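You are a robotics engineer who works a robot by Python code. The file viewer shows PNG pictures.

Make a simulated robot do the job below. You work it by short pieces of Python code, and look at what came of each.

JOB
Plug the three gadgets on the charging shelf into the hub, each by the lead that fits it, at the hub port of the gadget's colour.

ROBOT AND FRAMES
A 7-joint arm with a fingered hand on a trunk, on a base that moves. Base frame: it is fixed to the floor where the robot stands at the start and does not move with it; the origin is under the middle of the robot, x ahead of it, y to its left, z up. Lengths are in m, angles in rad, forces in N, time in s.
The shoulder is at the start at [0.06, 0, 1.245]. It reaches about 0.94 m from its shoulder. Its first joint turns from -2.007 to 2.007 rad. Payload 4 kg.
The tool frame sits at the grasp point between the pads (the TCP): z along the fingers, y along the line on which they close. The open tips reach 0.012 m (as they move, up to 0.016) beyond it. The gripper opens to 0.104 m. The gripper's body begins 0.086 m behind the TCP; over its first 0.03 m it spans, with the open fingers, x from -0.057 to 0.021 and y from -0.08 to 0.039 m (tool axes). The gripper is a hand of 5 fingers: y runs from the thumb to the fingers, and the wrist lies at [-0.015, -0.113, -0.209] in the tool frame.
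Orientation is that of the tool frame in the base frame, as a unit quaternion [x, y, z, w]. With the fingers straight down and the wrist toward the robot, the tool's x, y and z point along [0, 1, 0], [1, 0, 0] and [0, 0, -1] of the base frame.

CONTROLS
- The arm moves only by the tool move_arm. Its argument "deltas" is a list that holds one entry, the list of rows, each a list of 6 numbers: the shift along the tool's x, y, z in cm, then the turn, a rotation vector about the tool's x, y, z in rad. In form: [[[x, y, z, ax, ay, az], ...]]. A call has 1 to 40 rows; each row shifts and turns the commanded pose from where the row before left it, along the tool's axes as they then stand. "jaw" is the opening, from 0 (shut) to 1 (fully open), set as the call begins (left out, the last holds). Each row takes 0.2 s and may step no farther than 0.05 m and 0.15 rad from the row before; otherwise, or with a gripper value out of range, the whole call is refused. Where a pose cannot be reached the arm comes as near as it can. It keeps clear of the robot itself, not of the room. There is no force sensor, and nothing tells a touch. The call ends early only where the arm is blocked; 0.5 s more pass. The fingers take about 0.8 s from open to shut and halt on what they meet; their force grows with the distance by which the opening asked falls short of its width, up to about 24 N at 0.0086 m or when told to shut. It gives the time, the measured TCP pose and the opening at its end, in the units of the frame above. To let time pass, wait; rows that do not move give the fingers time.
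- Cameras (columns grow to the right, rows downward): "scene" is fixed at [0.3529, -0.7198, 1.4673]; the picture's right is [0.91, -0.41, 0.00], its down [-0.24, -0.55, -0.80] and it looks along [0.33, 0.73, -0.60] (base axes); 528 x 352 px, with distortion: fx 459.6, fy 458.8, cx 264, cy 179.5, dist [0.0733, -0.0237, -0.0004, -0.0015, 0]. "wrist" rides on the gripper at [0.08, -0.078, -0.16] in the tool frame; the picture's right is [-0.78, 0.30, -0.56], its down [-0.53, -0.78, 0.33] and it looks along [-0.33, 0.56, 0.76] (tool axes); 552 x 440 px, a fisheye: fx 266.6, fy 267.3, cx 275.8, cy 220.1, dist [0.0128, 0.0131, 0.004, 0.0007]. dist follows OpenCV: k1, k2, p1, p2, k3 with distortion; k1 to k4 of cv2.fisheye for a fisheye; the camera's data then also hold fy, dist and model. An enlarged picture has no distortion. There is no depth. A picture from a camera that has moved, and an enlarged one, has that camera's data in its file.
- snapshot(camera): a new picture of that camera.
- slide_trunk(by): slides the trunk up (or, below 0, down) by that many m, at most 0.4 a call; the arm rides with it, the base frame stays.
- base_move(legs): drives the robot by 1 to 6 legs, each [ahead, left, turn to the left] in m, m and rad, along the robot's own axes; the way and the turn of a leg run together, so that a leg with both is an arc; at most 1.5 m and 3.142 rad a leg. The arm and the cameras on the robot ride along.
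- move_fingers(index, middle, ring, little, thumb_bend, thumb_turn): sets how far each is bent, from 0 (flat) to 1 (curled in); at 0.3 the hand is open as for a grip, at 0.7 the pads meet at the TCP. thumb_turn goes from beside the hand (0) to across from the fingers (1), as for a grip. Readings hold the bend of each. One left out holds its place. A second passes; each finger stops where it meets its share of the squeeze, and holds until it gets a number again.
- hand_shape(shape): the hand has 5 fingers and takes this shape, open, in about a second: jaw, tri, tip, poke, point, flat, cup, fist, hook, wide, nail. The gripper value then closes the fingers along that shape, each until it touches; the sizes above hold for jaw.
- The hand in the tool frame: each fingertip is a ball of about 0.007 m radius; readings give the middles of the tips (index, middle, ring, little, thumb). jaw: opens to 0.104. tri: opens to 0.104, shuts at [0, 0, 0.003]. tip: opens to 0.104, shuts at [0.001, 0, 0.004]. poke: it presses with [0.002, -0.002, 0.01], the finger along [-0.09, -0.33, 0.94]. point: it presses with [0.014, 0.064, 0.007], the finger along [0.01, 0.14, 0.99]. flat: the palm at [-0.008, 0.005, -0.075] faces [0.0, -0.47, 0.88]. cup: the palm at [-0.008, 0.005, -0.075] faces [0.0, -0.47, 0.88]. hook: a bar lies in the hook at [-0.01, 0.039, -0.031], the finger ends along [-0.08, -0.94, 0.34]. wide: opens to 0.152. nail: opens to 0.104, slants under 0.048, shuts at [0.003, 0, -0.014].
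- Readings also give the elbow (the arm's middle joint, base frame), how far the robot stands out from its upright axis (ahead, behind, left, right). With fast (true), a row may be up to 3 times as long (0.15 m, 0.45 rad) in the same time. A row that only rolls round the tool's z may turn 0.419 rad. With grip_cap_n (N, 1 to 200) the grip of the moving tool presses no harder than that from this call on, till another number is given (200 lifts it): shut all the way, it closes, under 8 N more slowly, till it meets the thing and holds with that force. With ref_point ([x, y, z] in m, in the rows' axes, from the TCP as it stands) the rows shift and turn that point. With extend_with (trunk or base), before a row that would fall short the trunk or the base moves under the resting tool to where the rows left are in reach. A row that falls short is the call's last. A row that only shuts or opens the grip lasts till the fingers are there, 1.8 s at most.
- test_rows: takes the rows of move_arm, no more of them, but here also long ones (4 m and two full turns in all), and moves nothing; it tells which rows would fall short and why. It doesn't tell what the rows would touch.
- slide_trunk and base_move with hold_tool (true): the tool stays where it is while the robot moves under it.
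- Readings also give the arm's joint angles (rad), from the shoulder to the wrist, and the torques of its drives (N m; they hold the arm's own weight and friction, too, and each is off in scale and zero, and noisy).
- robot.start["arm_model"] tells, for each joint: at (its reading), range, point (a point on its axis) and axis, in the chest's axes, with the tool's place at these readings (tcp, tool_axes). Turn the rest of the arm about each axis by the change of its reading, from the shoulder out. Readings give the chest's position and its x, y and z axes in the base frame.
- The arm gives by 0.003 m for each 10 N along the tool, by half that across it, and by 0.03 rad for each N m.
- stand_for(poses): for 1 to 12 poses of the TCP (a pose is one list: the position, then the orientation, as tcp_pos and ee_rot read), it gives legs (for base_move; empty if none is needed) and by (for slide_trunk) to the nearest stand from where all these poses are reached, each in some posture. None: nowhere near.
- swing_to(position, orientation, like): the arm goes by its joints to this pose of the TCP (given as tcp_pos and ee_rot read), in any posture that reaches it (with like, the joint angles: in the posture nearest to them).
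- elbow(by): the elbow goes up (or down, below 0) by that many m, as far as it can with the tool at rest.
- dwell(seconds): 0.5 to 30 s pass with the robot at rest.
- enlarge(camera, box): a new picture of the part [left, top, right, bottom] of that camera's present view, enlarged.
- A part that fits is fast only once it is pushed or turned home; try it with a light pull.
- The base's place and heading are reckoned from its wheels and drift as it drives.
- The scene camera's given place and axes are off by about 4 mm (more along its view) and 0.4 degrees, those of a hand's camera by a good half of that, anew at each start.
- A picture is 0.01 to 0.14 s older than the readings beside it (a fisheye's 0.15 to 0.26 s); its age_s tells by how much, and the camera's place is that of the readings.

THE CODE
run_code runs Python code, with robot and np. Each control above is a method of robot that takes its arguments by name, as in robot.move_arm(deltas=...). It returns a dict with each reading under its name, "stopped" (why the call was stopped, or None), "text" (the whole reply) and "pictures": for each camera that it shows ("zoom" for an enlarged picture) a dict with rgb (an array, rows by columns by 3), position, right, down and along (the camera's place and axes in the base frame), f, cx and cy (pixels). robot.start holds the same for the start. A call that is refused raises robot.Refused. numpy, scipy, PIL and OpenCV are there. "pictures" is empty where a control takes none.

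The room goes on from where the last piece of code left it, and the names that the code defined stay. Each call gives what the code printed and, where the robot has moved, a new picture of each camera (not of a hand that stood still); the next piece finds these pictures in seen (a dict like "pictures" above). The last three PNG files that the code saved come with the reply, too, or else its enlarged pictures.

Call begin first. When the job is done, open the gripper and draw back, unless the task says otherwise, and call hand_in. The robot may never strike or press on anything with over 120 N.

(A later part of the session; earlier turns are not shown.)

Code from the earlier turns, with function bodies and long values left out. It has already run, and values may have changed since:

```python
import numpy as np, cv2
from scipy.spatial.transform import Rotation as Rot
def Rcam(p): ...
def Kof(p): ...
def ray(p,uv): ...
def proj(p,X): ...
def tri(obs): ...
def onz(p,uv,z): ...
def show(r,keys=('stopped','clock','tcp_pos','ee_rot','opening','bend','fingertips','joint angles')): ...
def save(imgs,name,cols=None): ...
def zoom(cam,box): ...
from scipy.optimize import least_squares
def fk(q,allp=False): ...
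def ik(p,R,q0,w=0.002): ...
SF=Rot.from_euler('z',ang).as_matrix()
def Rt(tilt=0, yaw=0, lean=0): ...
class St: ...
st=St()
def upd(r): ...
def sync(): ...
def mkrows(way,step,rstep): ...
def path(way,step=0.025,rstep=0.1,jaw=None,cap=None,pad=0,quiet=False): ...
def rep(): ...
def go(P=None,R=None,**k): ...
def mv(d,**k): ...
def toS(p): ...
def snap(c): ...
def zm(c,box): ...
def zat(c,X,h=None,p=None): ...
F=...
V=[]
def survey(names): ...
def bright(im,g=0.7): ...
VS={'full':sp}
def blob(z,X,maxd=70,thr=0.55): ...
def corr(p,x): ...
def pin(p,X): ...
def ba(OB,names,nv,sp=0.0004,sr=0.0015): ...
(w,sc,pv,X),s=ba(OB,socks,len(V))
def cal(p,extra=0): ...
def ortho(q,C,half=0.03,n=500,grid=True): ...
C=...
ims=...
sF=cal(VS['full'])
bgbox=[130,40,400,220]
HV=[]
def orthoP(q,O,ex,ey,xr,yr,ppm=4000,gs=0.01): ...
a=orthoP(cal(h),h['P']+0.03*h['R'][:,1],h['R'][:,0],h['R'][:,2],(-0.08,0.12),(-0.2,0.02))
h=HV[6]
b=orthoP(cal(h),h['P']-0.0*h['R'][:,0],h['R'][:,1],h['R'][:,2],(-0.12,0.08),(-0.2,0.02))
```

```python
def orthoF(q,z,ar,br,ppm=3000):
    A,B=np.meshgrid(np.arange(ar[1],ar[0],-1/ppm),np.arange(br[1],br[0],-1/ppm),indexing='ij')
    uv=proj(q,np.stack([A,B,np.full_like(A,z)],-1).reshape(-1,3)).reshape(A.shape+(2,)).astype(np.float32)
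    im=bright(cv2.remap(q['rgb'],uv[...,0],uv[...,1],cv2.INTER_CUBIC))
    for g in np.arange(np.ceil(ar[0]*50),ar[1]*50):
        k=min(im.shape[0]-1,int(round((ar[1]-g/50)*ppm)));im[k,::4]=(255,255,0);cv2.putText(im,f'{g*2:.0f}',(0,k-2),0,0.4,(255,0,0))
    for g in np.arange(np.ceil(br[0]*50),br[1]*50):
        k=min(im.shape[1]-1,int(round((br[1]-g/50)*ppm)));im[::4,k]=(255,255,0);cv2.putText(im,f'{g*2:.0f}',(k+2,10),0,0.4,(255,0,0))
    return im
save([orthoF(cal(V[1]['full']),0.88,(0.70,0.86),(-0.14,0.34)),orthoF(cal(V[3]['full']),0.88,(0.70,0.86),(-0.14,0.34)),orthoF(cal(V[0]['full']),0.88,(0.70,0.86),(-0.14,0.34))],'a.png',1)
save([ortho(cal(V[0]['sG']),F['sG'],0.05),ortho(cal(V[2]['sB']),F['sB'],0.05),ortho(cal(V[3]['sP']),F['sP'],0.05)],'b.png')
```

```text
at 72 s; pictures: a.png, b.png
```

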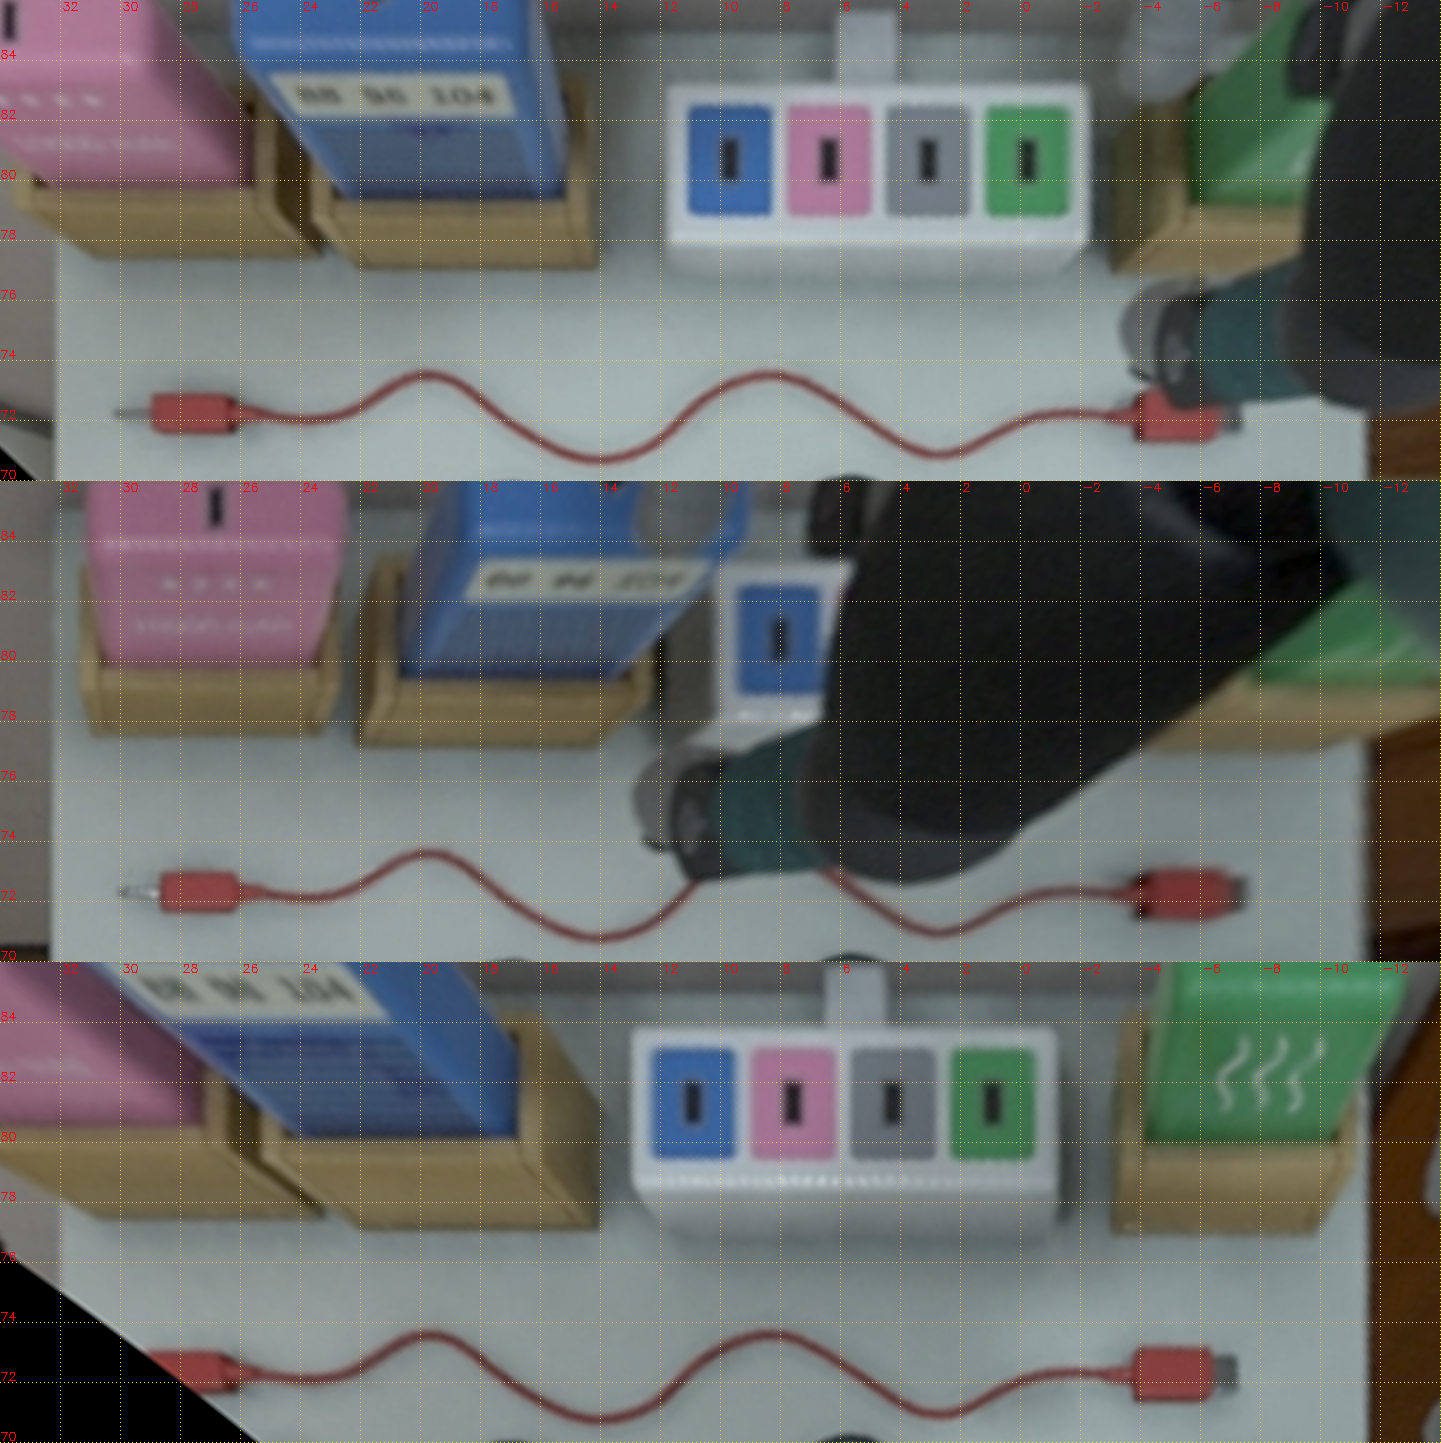

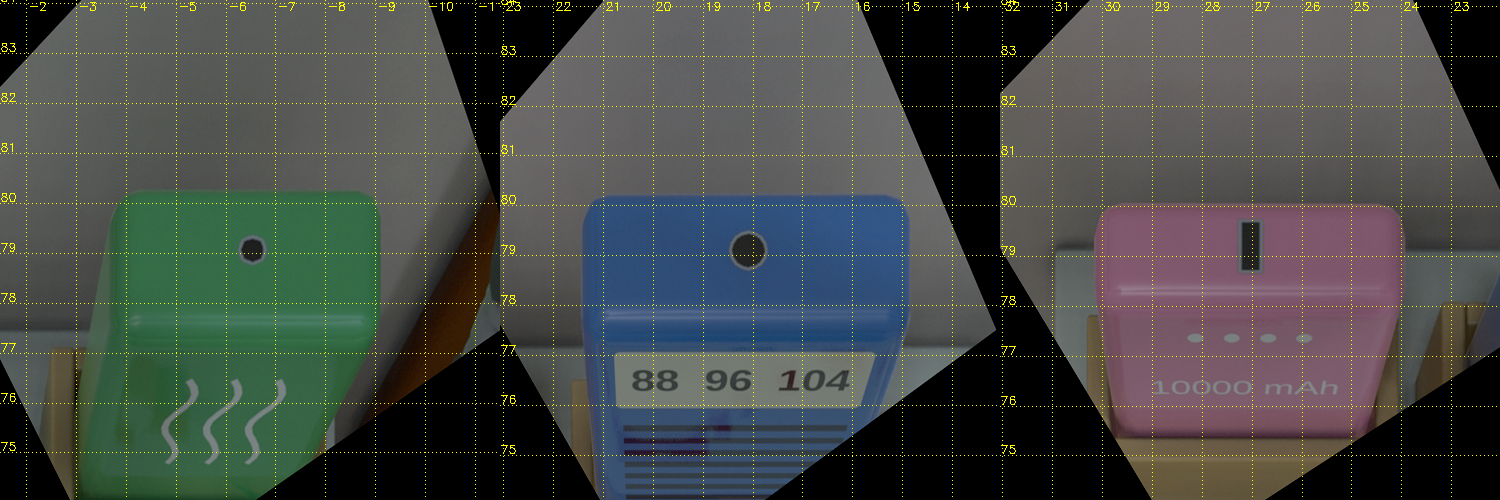

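```python
from scipy.spatial import ConvexHull
from scipy.ndimage import map_coordinates, gaussian_filter
def chain(pts,n=5):
    pts=np.array(pts,float);return np.concatenate([np.linspace(pts[i],pts[i+1],n) for i in range(len(pts)-1)])
def handmodel(ti=(0,.016,.004),tt=(0,-.016,.003)):
    ti=np.array(ti);tt=np.array(tt);di=ti[1]-.016;dt=tt[1]+.016
    H={'index':chain([(.009,.03,-.078,.010),(.003,.031+.55*di,-.032,.0085),(ti[0],.024+.85*di,-.009,.0078),(*ti,.0072)],7),
     'thumb':chain([(.005,-.025,-.09,.016),(.003,-.035+.4*dt,-.048,.012),(.001,-.025+.8*dt,-.016,.0085),(*tt,.0075)],7),
     'mid':chain([(-.011,.031,-.078,.01),(-.014,.032,-.029,.009),(-.011,.002,-.03,.008),(-.009,-.003,-.047,.007)]),
     'ring':chain([(-.031,.028,-.08,.01),(-.031,.025,-.035,.009),(-.027,-.002,-.036,.008),(-.025,-.007,-.056,.007)]),
     'little':chain([(-.048,.02,-.082,.009),(-.047,.015,-.045,.008),(-.041,-.005,-.046,.008),(-.037,-.008,-.062,.007)]),
     'palm':np.concatenate([chain([(x0,.02,-.085,.013),(x1,-.05,-.122,.018)]) for x0,x1 in[(-.044,-.028),(-.02,-.015),(.008,-.002)]]),
     'wrist':chain([(-.015,-.066,-.14,.034),(-.015,-.113,-.209,.06)]),
     'cam':chain([(.02,-.075,-.155,.01),(.085,-.083,-.17,.022)])}
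    return H
OBST={'shelf':([.592,-.119,.865],[.85,.322,.880]),'wall':([.848,-1,0],[1,1,2]),'hub':([.767,-.012,.88],[.815,.118,.9123]),
 'green':([.776,-.092,.88],[.805,-.038,.973]),'blue':([.777,.148,.88],[.805,.214,.989]),'pink':([.781,.239,.88],[.801,.302,.977]),
 'hg':([.769,-.099,.88],[.812,-.031,.922]),'hb':([.770,.141,.88],[.812,.221,.922]),'hp':([.775,.232,.88],[.808,.309,.922])}
def clear(P,R,half=.016,top=4,pr=True):
    out=[]
    for hn,S in handmodel((0,half,.004),(0,-half,.003)).items():
        c=np.array(P)+S[:,:3]@R.T
        for on,(lo,hi) in OBST.items():
            d=np.linalg.norm(np.maximum(np.maximum(np.array(lo)-c,c-np.array(hi)),0),axis=1)-S[:,3];out.append((round(1000*d.min(),1),hn,on))
    out.sort()
    if pr: print(' clear',[(float(a),b,c) for a,b,c in out[:top]])
    return out
def fib(n):
    i=np.arange(n)+.5;ph=np.arccos(1-2*i/n);th=np.pi*(1+5**.5)*i;return np.stack([np.cos(th)*np.sin(ph),np.sin(th)*np.sin(ph),np.cos(ph)],1)
FB=fib(300)
def rbox(c,h,r): return np.array(c)+np.sign(FB)*(np.array(h)-r)+r*FB
def rings(l): 
    t=np.linspace(0,2*np.pi,24,endpoint=False);return np.concatenate([np.stack([np.full(24,u),r*np.cos(t),r*np.sin(t)],1) for u,r in l])
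def rects(l): return np.array([(u,a*s,b*t) for u,a,b in l for s in(-1,1) for t in(-1,1)])
PD=dict(L=.0128,T=.0045,r=.0017)
TL={'A':.009,'C':.0067,'K':.009,'R':.0135};HW={'A':.00825,'C':.00625,'K':.00625,'R':.00625}
KIND={'wA':'A','kA':'A','rA':'A','wC':'C','kB':'K','rB':'R'}
def parts(k):
    L=PD['L'];e=L+TL[k]
    tip={'A':rects([(L,.006,.00225),(e-.0015,.006,.00225),(e,.0055,.0012)]),'C':rects([(L,.0042,.00125),(e-.0013,.0042,.00125),(e,.0036,.0006)]),
      'K':rings([(L,.00275),(e-.002,.00275),(e-.0008,.0021),(e,.0012)]),'R':rings([(L,.00175),(e-.0016,.00175),(e-.0006,.0013),(e,.0006)])}[k]
    return [rbox([0,0,0],[L,HW[k],PD['T']],PD['r']),tip,rings([(-L,.0032),(-L-.009,.0022)])]
def contour(q,k,c,Rp,occ=None,sp=5,use=(0,1,2)):
    # silhouette samples: plug-frame 3D point, pixel, outward normal, part
    PP=parts(k);hs=[]
    for Pm in PP:
        uv=pin(q,c+Pm@Rp.T);h=ConvexHull(uv);hs.append((uv,h))
    out=[]
    for j,(Pm,(uv,h)) in enumerate(zip(PP,hs)):
        if j not in use: continue
        v=np.r_[h.vertices,h.vertices[0]];seg=np.linalg.norm(np.diff(uv[v],axis=0),axis=1);cum=np.r_[0,np.cumsum(seg)]
        for s in np.arange(0,cum[-1],sp):
            i=min(np.searchsorted(cum,s,'right')-1,len(seg)-1);t=(s-cum[i])/seg[i]
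            p3=Pm[v[i]]*(1-t)+Pm[v[i+1]]*t;p2=uv[v[i]]*(1-t)+uv[v[i+1]]*t;d=(uv[v[i+1]]-uv[v[i]])/seg[i];nn=np.array([d[1],-d[0]])
            ok=True
            for jj,(u2,h2) in enumerate(hs):
                if jj!=j and (h2.equations@np.r_[p2,1]).max()<3: ok=False
            if ok and occ is not None:
                Xw=c+Rp@p3;dd=Xw-q['position'];ln=np.linalg.norm(dd);dd/=ln;oc=occ[:,:3]-q['position'];tt=np.clip(oc@dd,0,ln+.002)
                if (np.linalg.norm(oc-tt[:,None]*dd,axis=1)-occ[:,3]).min()<.0006: ok=False
            if ok and 3<p2[0]<q['rgb'].shape[1]-4 and 3<p2[1]<q['rgb'].shape[0]-4: out.append((p3,p2,nn,j))
    return out
def edges(q,cs,rng):
    if 'sm' not in q: q['sm']=gaussian_filter((q['rgb']/255.)**0.7*255,(1,1,0))
    p2=np.array([c[1] for c in cs]);nn=np.array([c[2] for c in cs]);t=np.arange(-rng-1,rng+1.01,.5);tg=np.stack([-nn[:,1],nn[:,0]],1)
    prof=0
    for o in(-2,0,2):
        pts=p2[:,None]+t[None,:,None]*nn[:,None]+o*tg[:,None]
        prof=prof+np.stack([map_coordinates(q['sm'][...,ch],[pts[...,1],pts[...,0]],order=1,mode='nearest') for ch in range(3)],-1)/3
    g=np.linalg.norm(prof[:,4:]-prof[:,:-4],axis=2);tt=t[2:-2]
    i=np.argmax(g*np.exp(-.5*(tt/(rng*.9))**2),1);gm=g[np.arange(len(i)),i]
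    return p2+tt[i][:,None]*nn,np.clip(gm/12,0,1)*(np.abs(tt[i])<rng-.2)
def fitplug(views,k,c,Rp,rngs=(14,9,6,4,3),prior=(.004,.15),use=(0,1,2)):
    # views: list of (camera in the frame of the fit, occluding spheres or None)
    c0=np.array(c,float);R0=Rp.copy();x=np.zeros(6)
    pose=lambda x:(c0+x[:3],Rot.from_rotvec(x[3:]).as_matrix()@R0)
    for rng in rngs:
        data=[]
        for q,occ in views:
            cs=contour(q,k,*pose(x),occ,use=use)
            if len(cs)<3: continue
            e,wt=edges(q,cs,rng);data.append((q,np.array([s[0] for s in cs]),np.array([s[2] for s in cs]),e,wt))
        def f(x):
            cc,RR=pose(x);return np.r_[np.concatenate([((pin(q,cc+p3@RR.T)-e)*nn).sum(1)*wt for q,p3,nn,e,wt in data]),x[:3]/prior[0],x[3:]/prior[1]]
        s=least_squares(f,x,loss='cauchy',f_scale=max(1,rng/4),x_scale=[1e-3]*3+[.03]*3);x=s.x
    return (*pose(x),float(np.median(np.abs(s.fun))))
def draw(q,k,c,Rp,occ=None,crop=None,sc=1,marks=(),g=0.7):
    im=cv2.resize(bright(q['rgb'],g),None,fx=sc,fy=sc,interpolation=cv2.INTER_CUBIC);T=lambda u:tuple(np.round((np.array(u)+.5)*sc-.5).astype(int))
    if k:
        for p3,p2,nn,j in contour(q,k,c,Rp,occ,sp=4): cv2.circle(im,T(p2),1 if sc>1.5 else 0,(255,255,0),-1)
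    for m in marks:
        for u in np.atleast_2d(pin(q,m)): cv2.circle(im,T(u),1 if sc>1.5 else 0,(0,255,255),-1)
    if crop:
        u=T(pin(q,c));h=int(crop*sc);im=np.pad(im,((h,h),(h,h),(0,0)));u=np.clip(u,0,[im.shape[1]-2*h,im.shape[0]-2*h]);im=im[u[1]:u[1]+2*h,u[0]:u[0]+2*h]
    return im
def Rflat(deg): return Rot.from_euler('z',deg,degrees=True).as_matrix()
PL={'wA':([.6357,-.0395,.885],-90),'kB':([.6848,-.0765,.885],-90),'rA':([.7202,-.0495,.885],-90),'wC':([.637,.2835,.885],90),'kA':([.6853,.2465,.885],90),'rB':([.7212,.273,.885],90)}
ims=[]
for n,(c,y) in list(PL.items()):
    vs=[(cal(V[i][n],pv[i]),None) for i in ((0,5) if y<0 else (3,4,2))]+[(cal(VS[n]),None)]
    c,Rp,e=fitplug(vs,KIND[n],c,Rflat(y),rngs=(6,4,3));print(n,c,Rot.from_matrix(Rp).as_euler('ZYX',degrees=True).round(1),round(e,2));PL[n]=(c,Rp)
    ims+=[draw(vs[j][0],KIND[n],c,Rp,crop=130,sc=1.6) for j in (1,-1)]
save(ims,'a.png',4)
```

```text
wA [ 0.6356 -0.04    0.8843] [-90.3   2.    1.2] 0.51
kB [ 0.6846 -0.0765  0.8844] [-90.    0.4  -1.3] 0.37
rA [ 0.7204 -0.05    0.8843] [-90.3  -0.   -0.8] 0.45
wC [0.637  0.2833 0.8842] [89.7 -1.4  0.9] 0.51
kA [0.6852 0.2468 0.8842] [89.8  0.2  1.4] 0.38
rB [0.721  0.2732 0.8842] [90.  -1.   3.3] 0.34
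at 72 s; pictures: a.png
```

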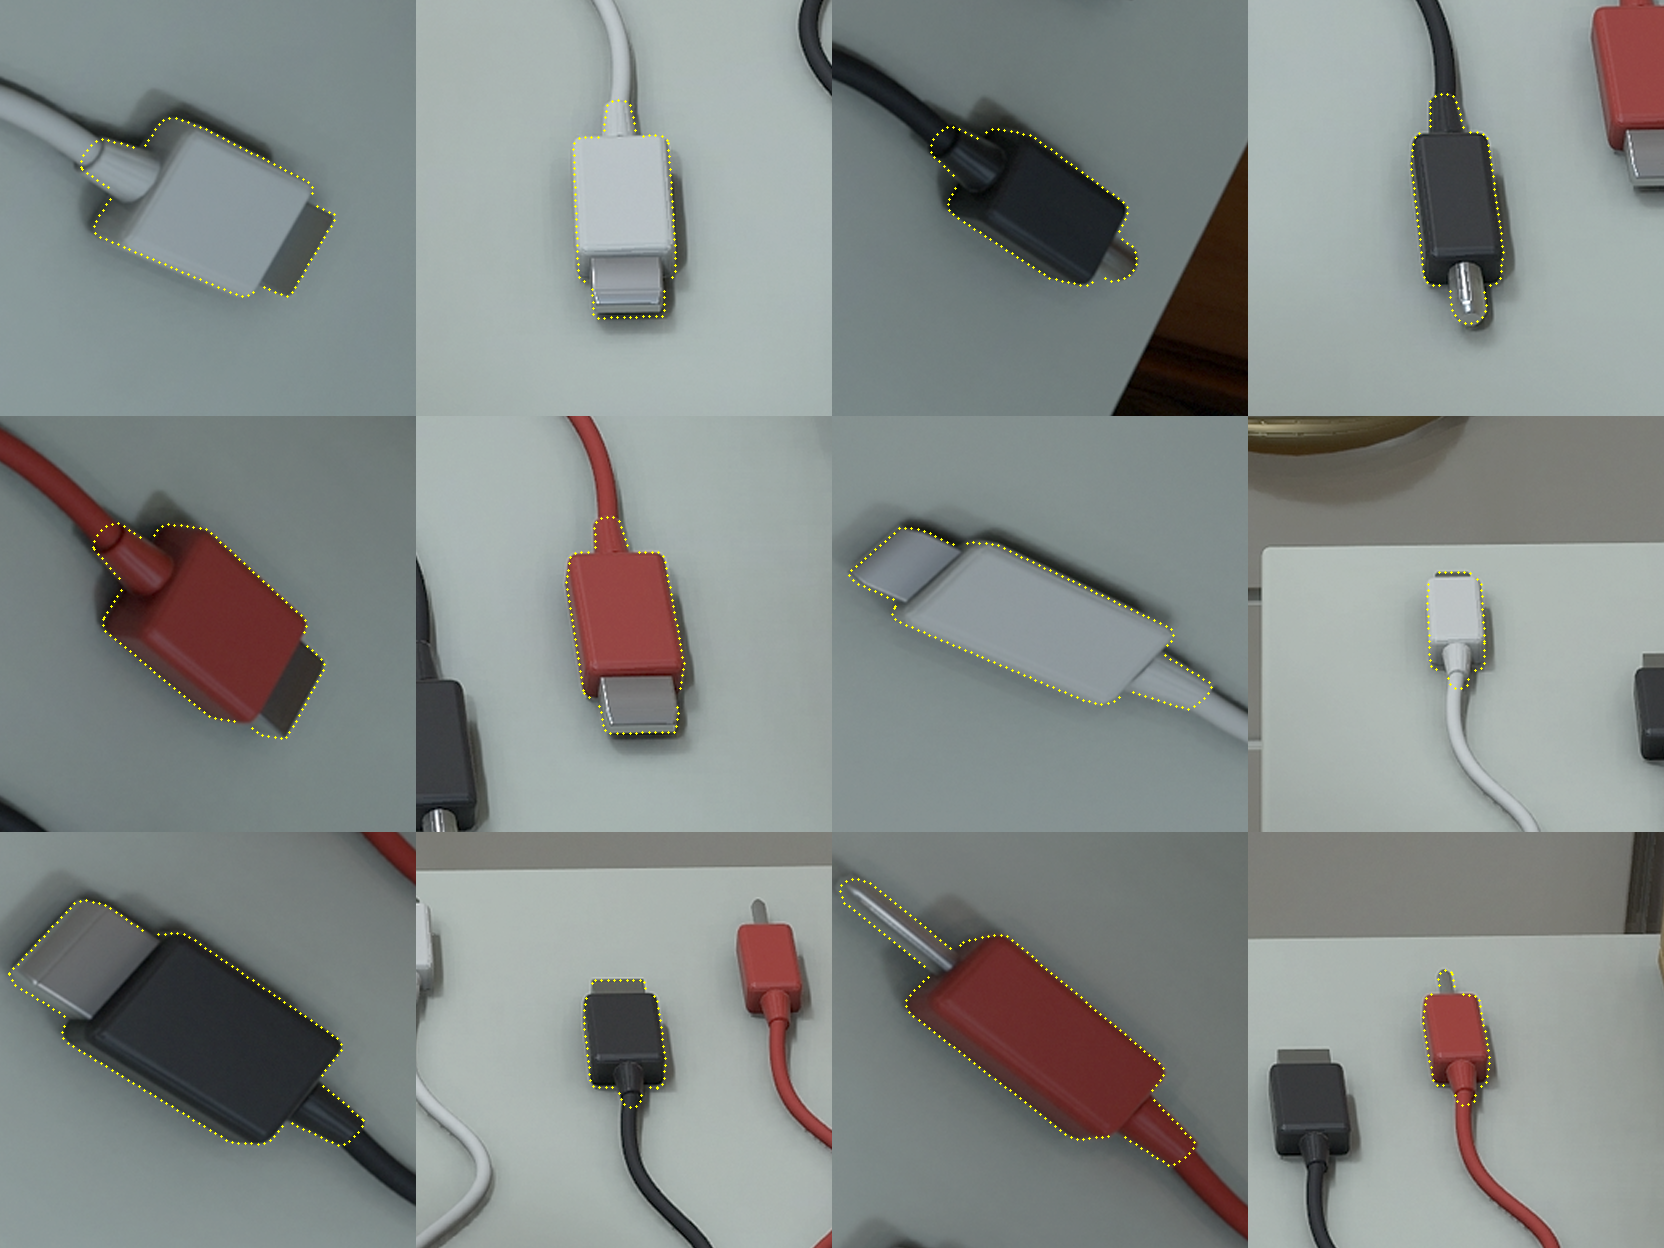

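```python
go([0.60,-0.12,1.18],Rt(-35),jaw=0.17)
def sideview(h=42):
    z=zat('scene',st.P+st.R@[0,0.005,-0.02],h)
    return orthoP(cal(z),st.P,st.R[:,1],st.R[:,2],(-0.06,0.07),(-0.06,0.02),ppm=6000)
ims=[]
robot.dwell(seconds=.5);ims.append(sideview());print(st.r['opening'],st.r['fingertips'])
upd(robot.hand_shape(shape='nail'))
for j in (0.27,0.16,0.10):
    go(jaw=j,pad=3,quiet=True);ims.append(sideview());print(st.r['opening'],st.r['fingertips'])
save(ims,'a.png',2)
```

```text
P [ 0.6006 -0.1207  1.1787] err mm [ 0.6 -0.7 -1.3] rot deg [-0.18  0.05  0.13] open 0.0171 q [1.662, 1.056, 1.754, 2.218, 1.22, -1.185, -2.543]
0.0171 [[-0.0011, 0.0162, 0.004], [-0.0082, -0.0039, -0.0466], [-0.0245, -0.0075, -0.0552], [-0.0353, -0.0082, -0.0615], [-0.0001, -0.0164, 0.0029]]
0.028 [[0.0024, 0.0218, -0.0125], [-0.0082, -0.0039, -0.0466], [-0.0245, -0.0075, -0.0552], [-0.0365, -0.008, -0.0623], [0.0021, -0.0222, -0.0147]]
0.0156 [[0.0028, 0.0149, -0.0131], [-0.0076, -0.0039, -0.0473], [-0.0245, -0.0075, -0.0552], [-0.0356, -0.0077, -0.0603], [0.003, -0.0156, -0.0147]]
0.0107 [[0.0026, 0.0119, -0.0137], [-0.0088, -0.0048, -0.0471], [-0.0254, -0.0066, -0.0556], [-0.035, -0.0079, -0.062], [0.0035, -0.0128, -0.0144]]
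at 82 s; pictures: scene, wrist, a.png
```

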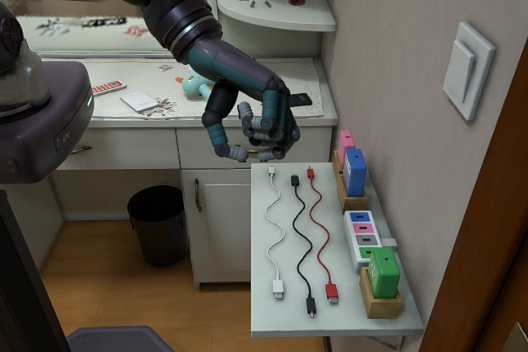

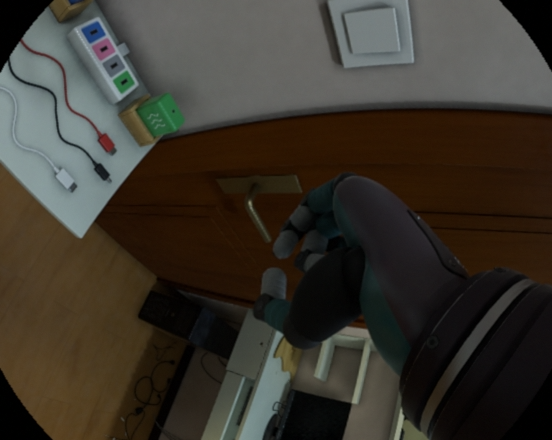

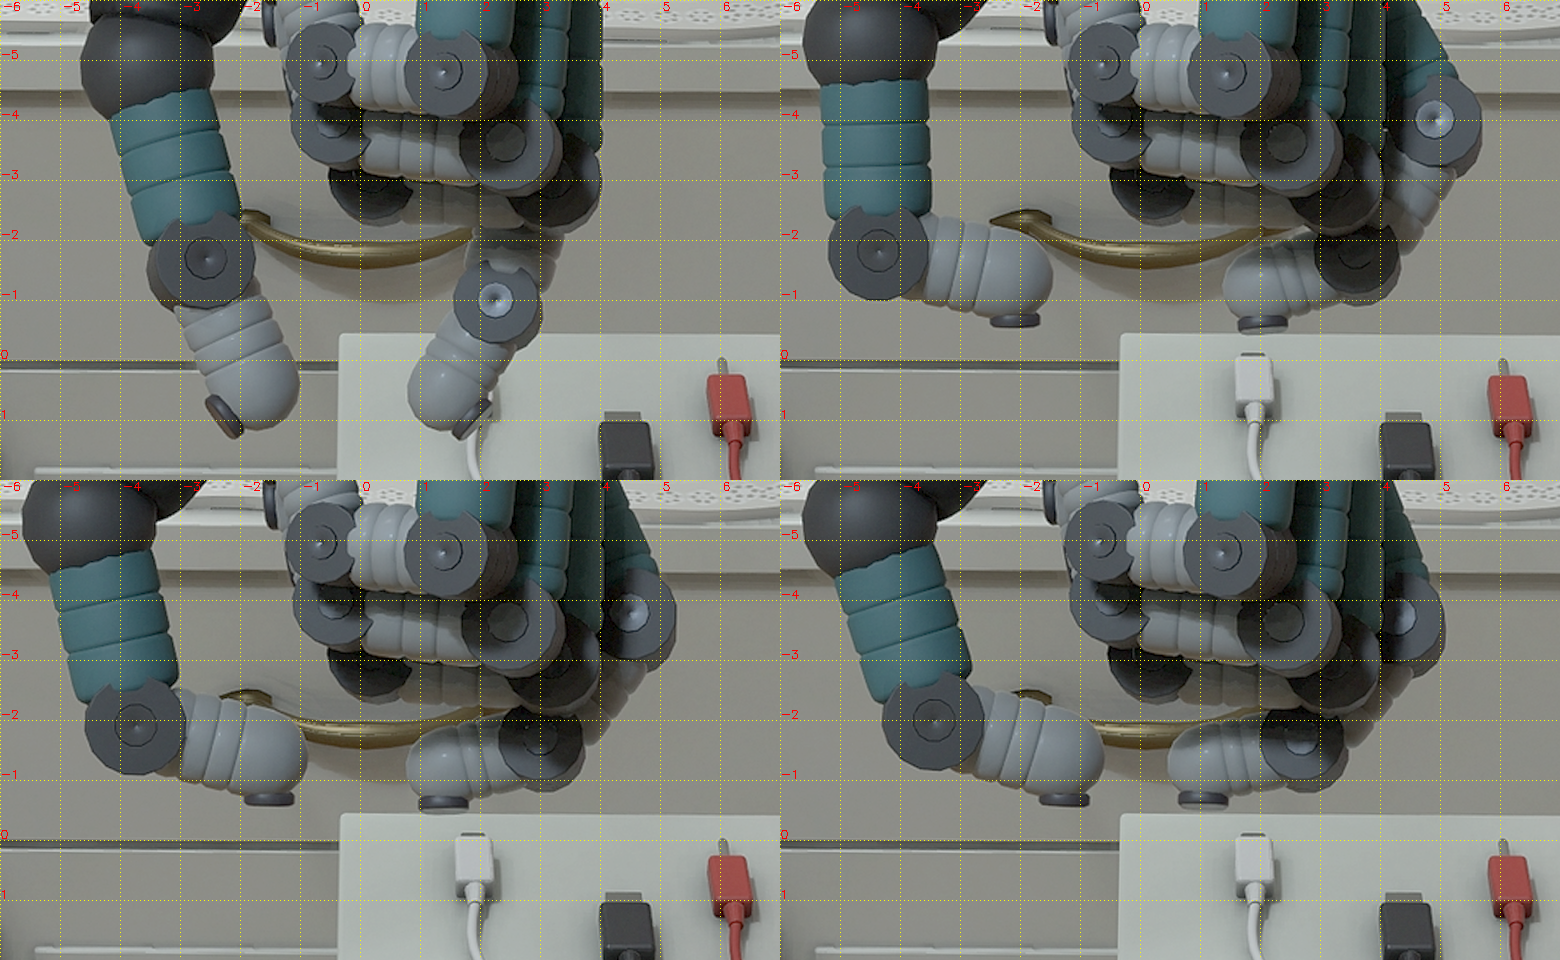

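```python
upd(robot.hand_shape(shape='tip'));go(jaw=0.26,pad=2)
print(SF.T@np.array(st.r['elbow']))
PIN=np.array([0,0,0.0035])
Rg=Rt(-52);Pg=np.array([0.7204,-0.048,0.887])-Rg@PIN
clear(Pg,Rg,0.021,8)
def chest(): return SF.T@np.array(st.r['chest position'])
def ikS(P,R,q0=(0,0.8,0,1.6,0.8,0,-1.2)):
    Rch=SF.T@np.array(st.r['chest axes']).T
    q,e=ik(Rch.T@(np.array(P)-chest()),Rch.T@R,np.array(q0));return q,e,chest()+Rch@fk(q,True)[2][3]
print(ikS(Pg,Rg));print(ikS([0.79,0.008,0.93],Rt(-8)))
def swing(P,R,like=None):
    kw={} if like is None else {'like':[float(x) for x in like]}
    upd(robot.swing_to(position=[float(x) for x in SF@np.array(P)],orientation=[float(x) for x in Rot.from_matrix(SF@R).as_quat()],**kw));sync();rep()
go([0.66,-0.03,1.05],Rt(-45))
print(SF.T@np.array(st.r['elbow']))
```

```text
P [ 0.6004 -0.1206  1.1786] err mm [ 0.4 -0.6 -1.4] rot deg [-0.15 -0.1   0.18] open 0.025 q [1.662, 1.058, 1.754, 2.22, 1.218, -1.185, -2.539]
[ 0.1932 -0.1949  1.4209]
 clear [(-0.5, 'index', 'shelf'), (-0.2, 'thumb', 'shelf'), (4.7, 'index', 'hub'), (7.6, 'mid', 'hg'), (9.5, 'index', 'hg'), (12.2, 'mid', 'hub'), (15.6, 'mid', 'green'), (18.0, 'ring', 'hg')]
(array([-0.3393,  1.2552, -0.3756,  1.7728,  0.9811, -0.6846, -1.0295]), np.float64(1.1441666724961421e-05), array([0.5348, 0.2183, 1.3549]))
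(array([ 0.2188,  0.9747,  0.0455,  1.6466,  0.161 , -0.1397, -0.422 ]), np.float64(1.1491850944511101e-06), array([0.5035, 0.0447, 1.4427]))
P [ 0.6617 -0.0296  1.0475] err mm [ 1.7  0.4 -2.5] rot deg [ 0.12  0.39 -0.12] open 0.0261 q [0.997, 1.215, 1.234, 2.169, 0.777, -1.508, -2.068]
[ 0.4007 -0.1681  1.367 ]
at 87 s; pictures: scene, wrist
```

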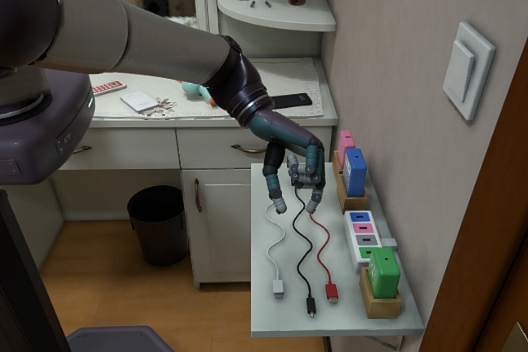

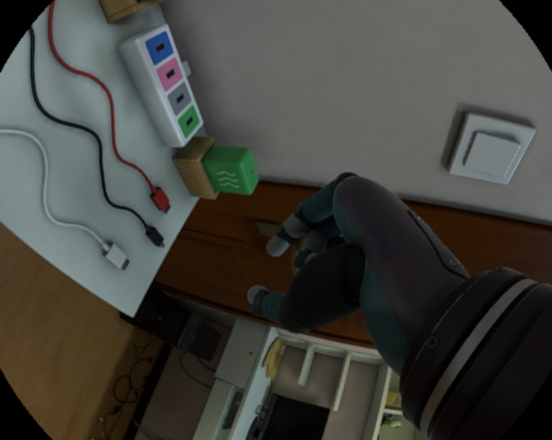

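```python
swing([0.68,-0.04,1.02],Rg,like=[0.0,0.9,0.0,1.9,1.2,-0.8,-1.4])
def servo(P,R,tol=0.0003,rtol=0.006,n=4,quiet=False):
    P=np.array(P,float)
    for i in range(n):
        e=P-st.P;er=Rot.from_matrix(R@st.R.T).as_rotvec()
        if not quiet: print('  servo err',(1000*e).round(1),np.degrees(er).round(2))
        if np.abs(e).max()<tol and np.linalg.norm(er)<rtol: break
        go(st.cP+e,Rot.from_rotvec(er if np.linalg.norm(er)>rtol else 0*er).as_matrix()@st.cR,quiet=True,pad=1)
go(Pg+[-0.004,0,0.08],Rg);go(Pg+[-0.002,0,0.018],Rg,step=0.012);servo(Pg+[0,0,0.018],Rg)
def occl():
    ft=np.array(st.r['fingertips']);H=np.concatenate(list(v for k,v in handmodel(ft[0],ft[4]).items() if k!='cam'))
    return np.c_[st.P+H[:,:3]@st.R.T,H[:,3]]
def look(X,hw=46,hs=30):
    upd(robot.dwell(seconds=0.5));o=occl()
    return [(cal(zat('wrist',X,hw)),o),(cal(zat('scene',X,hs)),o)]
def circ(q,X,r):
    d=X-q['position'];d/=np.linalg.norm(d);e1=np.cross(d,[0,0,1.]);e1/=np.linalg.norm(e1);e2=np.cross(d,e1);t=np.linspace(0,2*np.pi,40)[:,None];return X+r*(np.cos(t)*e1+np.sin(t)*e2)
def tipmarks(q):
    ft=np.array(st.r['fingertips']);return [circ(q,st.P+st.R@ft[0],.0065),circ(q,st.P+st.R@ft[4],.0073)]
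vs=look(PL['rA'][0]+[0,0,.008])
save([draw(q,'A',*PL['rA'],o,sc=1.6,marks=tipmarks(q)) for q,o in vs],'a.png')
```

```text
P [ 0.681  -0.0403  1.021 ] err mm [0. 0. 0.] rot deg [0. 0. 0.] open 0.0261 q [-0.19, 0.782, -0.19, 2.086, 0.988, -0.78, -1.312]
P [ 0.7144 -0.0452  0.9684] err mm [-2.   0.  -0.8] rot deg [-0.19  0.12 -0.42] open 0.0261 q [-0.168, 0.97, -0.183, 1.922, 0.988, -0.784, -1.283]
P [ 0.716  -0.0471  0.908 ] err mm [-2.4 -1.9  0.8] rot deg [-0.11  0.06 -0.39] open 0.0261 q [-0.152, 1.15, -0.168, 1.826, 0.941, -0.834, -1.187]
  servo err [ 4.4  1.9 -0.8] [ 0.11 -0.06  0.39]
  servo err [-0.9 -1.   2.3] [-0.25 -0.13 -0.18]
  servo err [-0.7 -1.6  0.3] [-0.33 -0.07 -0.21]
  servo err [-0.2  1.8  0.1] [ 0.15 -0.27 -0.25]
at 96 s; pictures: scene, wrist, a.png
```

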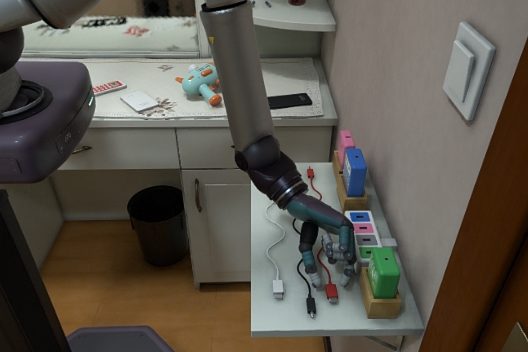

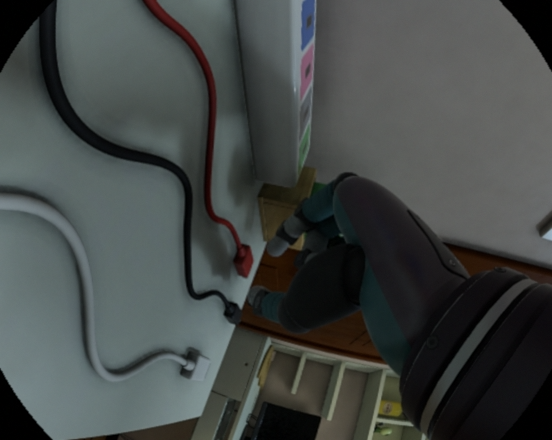

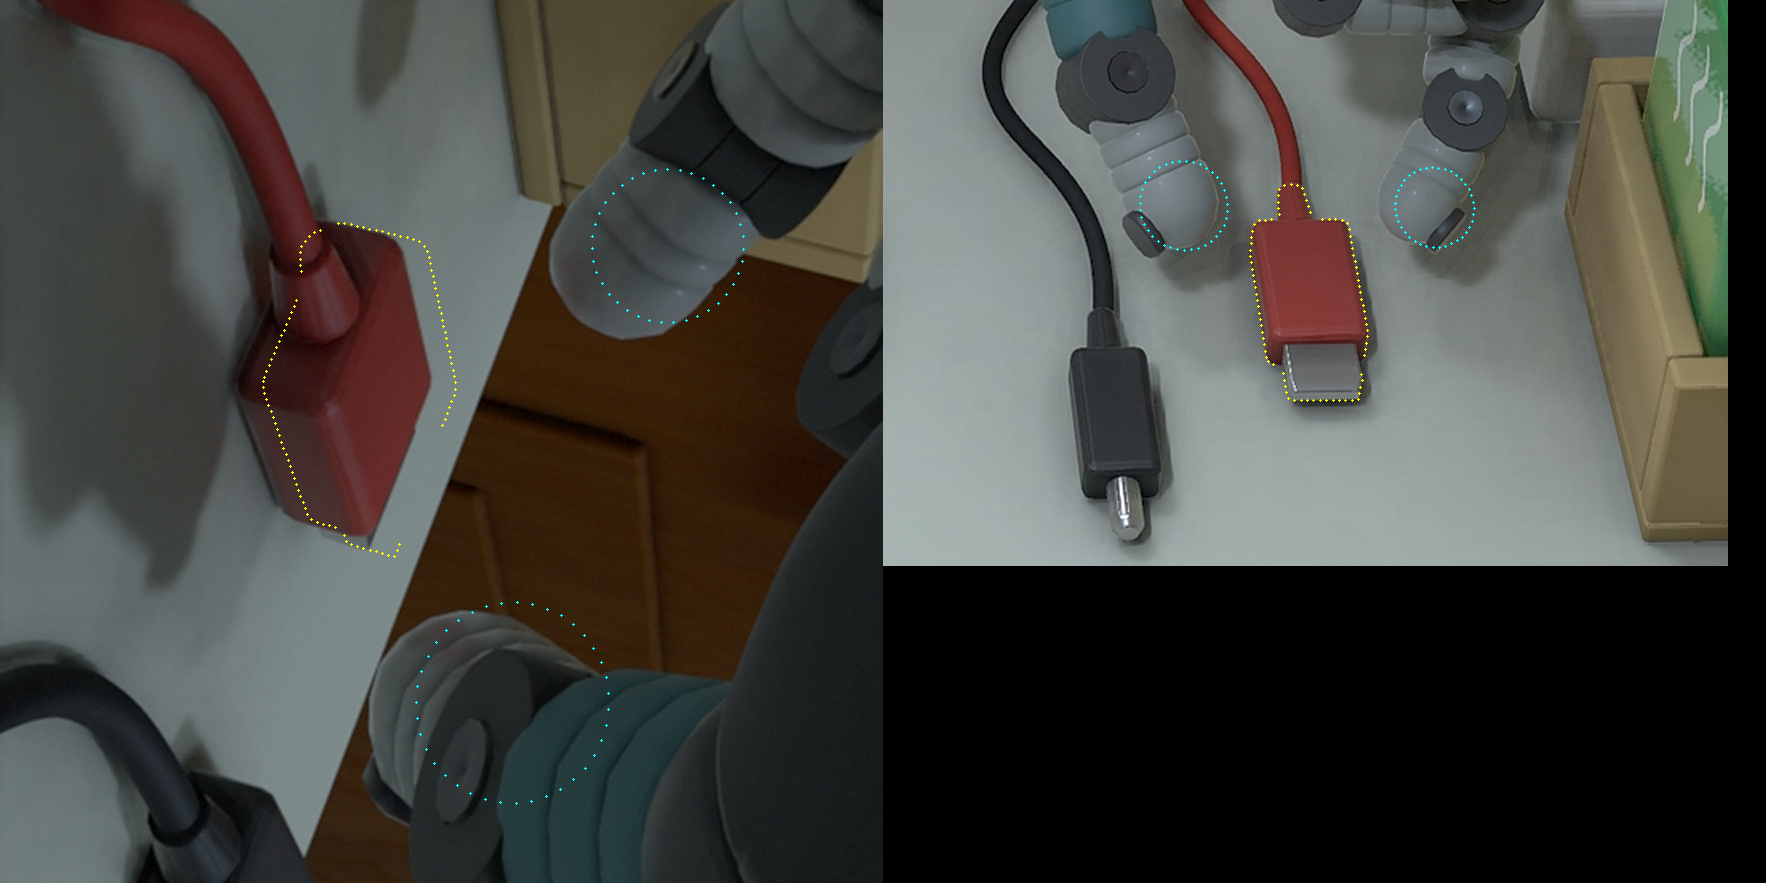

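```python
rep()
def shift(a,b,box):
    x0,y0,x1,y1=box;A=a[y0:y1,x0:x1].astype(np.float32);r=cv2.matchTemplate(b.astype(np.float32),A,cv2.TM_CCOEFF_NORMED);_,m,_,(x,y)=cv2.minMaxLoc(r)
    def sub(l,c,r_): return .5*(l-r_)/(l-2*c+r_)
    try: return np.array([x-x0+sub(*r[y,x-1:x+2]),y-y0+sub(*r[y-1:y+2,x])])
    except: return np.array([x-x0,y-y0])
pw=snap('wrist');ps=snap('scene');uw=proj(pw,PL['rA'][0]+[0,0,.008]);us=proj(ps,PL['rA'][0]+[0,0,.008])
bw=[uw[0]-46,uw[1]-46,uw[0]+46,uw[1]+46];bs=[us[0]-45,us[1]-30,us[0]+45,us[1]+30]
w0=cal(zm('wrist',bw));s0=cal(zm('scene',bs));P0=st.P.copy();R0=st.R.copy();C0=st.cP.copy()
for d in [(0,0,0),(0,0,.001),(0,0,.001),(0,0,.001),(0,0,.001),(-.001,0,0),(-.001,0,0),(.001,0,0),(.001,0,0),(0,.001,0),(0,.001,0),(0,-.001,0),(0,-.001,0),(0,0,-.001),(0,0,-.001),(0,0,-.001),(0,0,-.001)]:
    mv(d,quiet=True);Pa=st.P.copy();upd(robot.dwell(seconds=.5));w1=cal(zm('wrist',bw));s1=cal(zm('scene',bs))
    ow=shift(w0['rgb'],w1['rgb'],(140,130,280,345));pw_=pin(w1,PL['rA'][0])-pin(w0,PL['rA'][0])
    os_=shift(s0['rgb'],s1['rgb'],(125,60,210,160));ps_=pin(s0,st.P)-pin(s0,P0)
    print('cmd',(1000*(st.cP-C0)).round(1),'meas',(1000*(Pa-P0)).round(1),(1000*(st.P-P0)).round(1),'wrist obs/pred',ow.round(1),pw_.round(1),'scene',os_.round(1),ps_.round(1))
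```

```text
P [ 0.72   -0.0463  0.9073] err mm [-1.1 -2.2 -1.6] rot deg [-0.06  0.24 -0.21] open 0.0261 q [-0.157, 1.152, -0.168, 1.817, 0.948, -0.834, -1.19]
cmd [0. 0. 0.] meas [0. 0. 0.] [0.  0.  0.1] wrist obs/pred [-1.  -0.2] [-1.  -0.3] scene [ 0.1 -0. ] [ 0.  -0.3]
cmd [0. 0. 1.] meas [0.8 2.4 1.3] [0.8 2.3 1.3] wrist obs/pred [-10.   0.] [-19.4  -0.1] scene [-0.4 -5.6] [ 2.1 -9.9]
cmd [0. 0. 2.] meas [-0.8  2.4  2.3] [-0.6  2.2  2.6] wrist obs/pred [-13.4  -8.2] [-24.1 -14.1] scene [-2.5 -5.9] [ -2.6 -12.9]
cmd [0. 0. 3.] meas [-0.4  2.5  2.7] [-0.4  2.4  2.7] wrist obs/pred [-22.4  -8.3] [-31.9 -11.3] scene [ -3.1 -11.7] [ -1.8 -13.8]
cmd [0. 0. 4.] meas [-0.4  2.5  2.8] [-1.4  0.7  4.5] wrist obs/pred [-24.6  -6.7] [-41.2  -7.6] scene [ -3.2 -14.2] [ -4.1 -13.3]
cmd [-1.  0.  4.] meas [-1.4  0.6  4.6] [-1.5  0.7  4.6] wrist obs/pred [-27.3  -9.2] [-41.2  -7.7] scene [ -3.1 -14. ] [ -4.4 -13.5]
cmd [-2.  0.  4.] meas [-2.1  2.4  4.7] [-2.1  2.2  4.8] wrist obs/pred [-27.5 -17.7] [-33.5 -29.9] scene [ -6.2 -14.1] [ -7.6 -18.4]
cmd [-1.  0.  4.] meas [-0.6  2.4  5.3] [-0.3  2.5  5.4] wrist obs/pred [-32.7  -9.3] [-42.8 -16.9] scene [ -3.1 -17.2] [ -0.6 -20.7]
cmd [0. 0. 4.] meas [-0.   2.2  4.8] [-0.5  2.4  3.6] wrist obs/pred [-33.8  -5.8] [-40.1  -1.6] scene [ -0. -15.] [ -1.9 -15.9]
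cmd [0. 1. 4.] meas [0.3 4.1 5.5] [0.4 4.1 5.6] wrist obs/pred [-34.   -0.7] [-47.6   1. ] scene [ -0.8 -21.3] [  1.3 -25.9]
cmd [0. 2. 4.] meas [0.4 4.1 5.6] [0.4 4.1 5.6] wrist obs/pred [-34.2  -1. ] [-47.6   0.9] scene [ -0.8 -21.1] [  1.3 -25.9]
cmd [0. 1. 4.] meas [0.3 4.1 5.5] [0.4 3.7 5. ] wrist obs/pred [-30.7  -1.4] [-44.3  -8.3] scene [ -1.  -18.6] [  1.  -23.4]
cmd [0. 0. 4.] meas [-1.4  2.2  5.6] [-1.3  2.1  5.6] wrist obs/pred [-34.4  -7.9] [-44.5  -1.5] scene [ -0.6 -15.8] [ -4.3 -20.2]
cmd [0. 0. 3.] meas [-0.2  2.3  3.7] [-0.3  2.3  3.6] wrist obs/pred [-24.5  -6. ] [-31.3  -4.7] scene [ -1.1 -10.8] [ -1.2 -15.5]
cmd [0. 0. 2.] meas [-1.1  1.8  2.3] [-1.1  1.4  1.8] wrist obs/pred [-16.2  -3.9] [-20.9  -4.1] scene [-2.  -8.4] [-4.3 -8.4]
cmd [0. 0. 1.] meas [-0.6  1.8  2.5] [-0.6  1.9  2.4] wrist obs/pred [-11.5  -1.6] [-29.5  -0.3] scene [-2.3 -8.9] [ -2.4 -11.5]
cmd [0. 0. 0.] meas [-0.6  1.8  2.4] [-0.4  2.1  1.2] wrist obs/pred [-7.9 -2.3] [-14.6   1.4] scene [-2.2 -6.2] [-2.1 -9.1]
at 112 s; pictures: scene, wrist, 314_zoom.png, 317_zoom.png, 318_zoom.png
```

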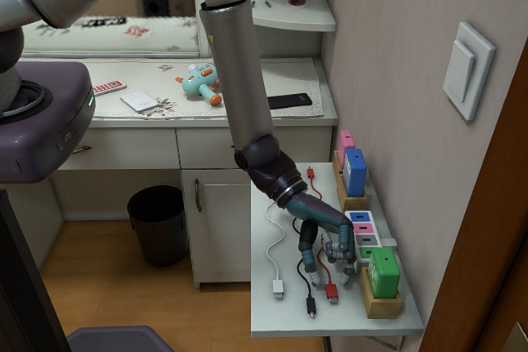

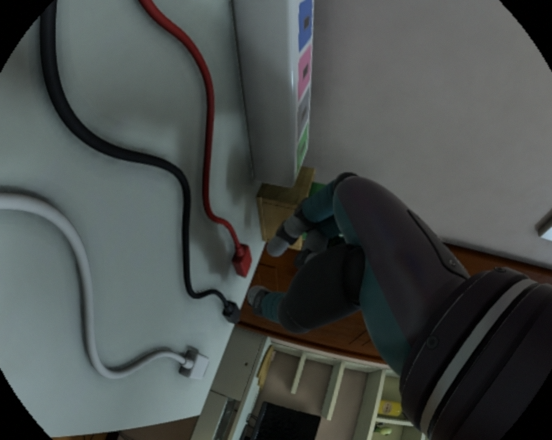

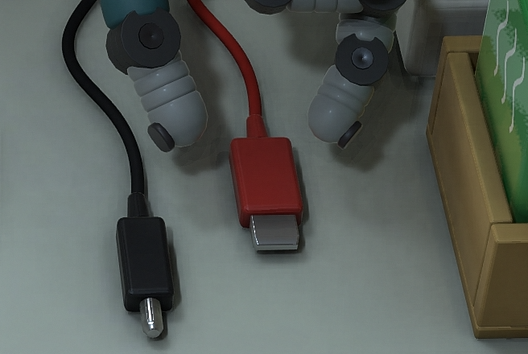

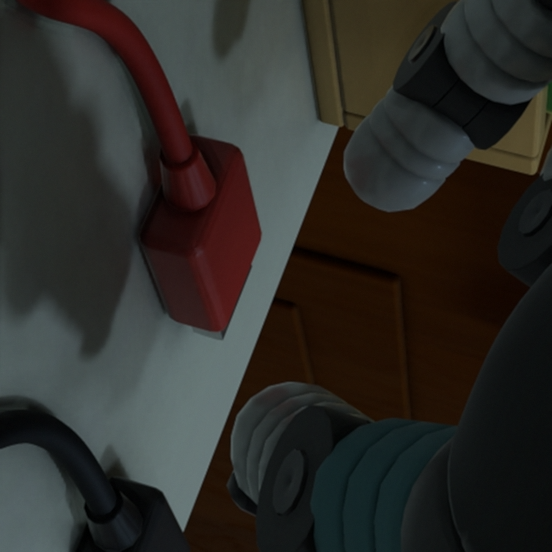

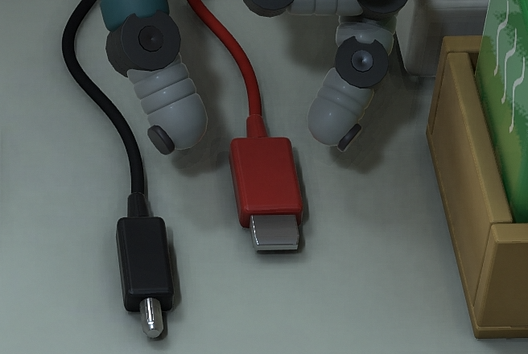

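```python
wz=zm('wrist',bw);sz=zm('scene',bs);ft=np.array(st.r['fingertips']);print(ft[[0,4]])
# nominal mount, from the pictures' own data
def fitcirc(q,u0,r,dirv):
    u=np.array(u0,float);t=np.linspace(0,2*np.pi,72,endpoint=False);nn=np.stack([np.cos(t),np.sin(t)],1);nn=nn[nn@(np.array(dirv)/np.linalg.norm(dirv))>0.25]
    for rng in(5,4,3):
        e,wt=edges(q,[(None,u+r*n,n) for n in nn],rng)
        u=least_squares(lambda x:np.r_[(np.linalg.norm(e-x,axis=1)-r)*wt,(x-u)*.05],u,loss='cauchy').x
    return u
ui=fitcirc(wz,(392,163),48,(-.7,.7));ut=fitcirc(wz,(293,444),62,(-.5,-.8));si=fitcirc(sz,(333,121),25,(-1,.5));s_t=fitcirc(sz,(179,121),28,(1,.5))
print(ui,ut,si,s_t)
for j,(a,b) in ((0,(ui,si)),(4,(ut,s_t))):
    Xt,e=tri([(cal(wz),a),(cal(sz),b)]);print(st.R.T@(Xt-st.P)-ft[j],e)
a=bright(wz['rgb']).copy();b=bright(sz['rgb']).copy()
for im,u,r in((a,ui,48),(a,ut,62),(b,si,25),(b,s_t,28)): cv2.circle(im,tuple(np.round(u).astype(int)),r,(0,255,255),1)
c=bright(HV[6]['rgb']);c=cv2.resize(c[200:300,110:260],None,fx=4,fy=4,interpolation=cv2.INTER_CUBIC)
save([a,b,c],'a.png')
print(st.R.T@(wz['position']-st.P))
```

```text
[[ 0.0001  0.0199  0.0041]
 [ 0.0003 -0.022   0.0031]]
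[391.2018 162.8131] [292.0705 443.1598] [332.0483 120.1491] [179.8792 120.9799]
[ 0.0018 -0.0027  0.0001] [0.0003 0.0003]
[ 0.0019 -0.0014  0.0005] [0.0001 0.0001]
[ 0.0816 -0.0789 -0.1582]
at 112 s; pictures: a.png
```

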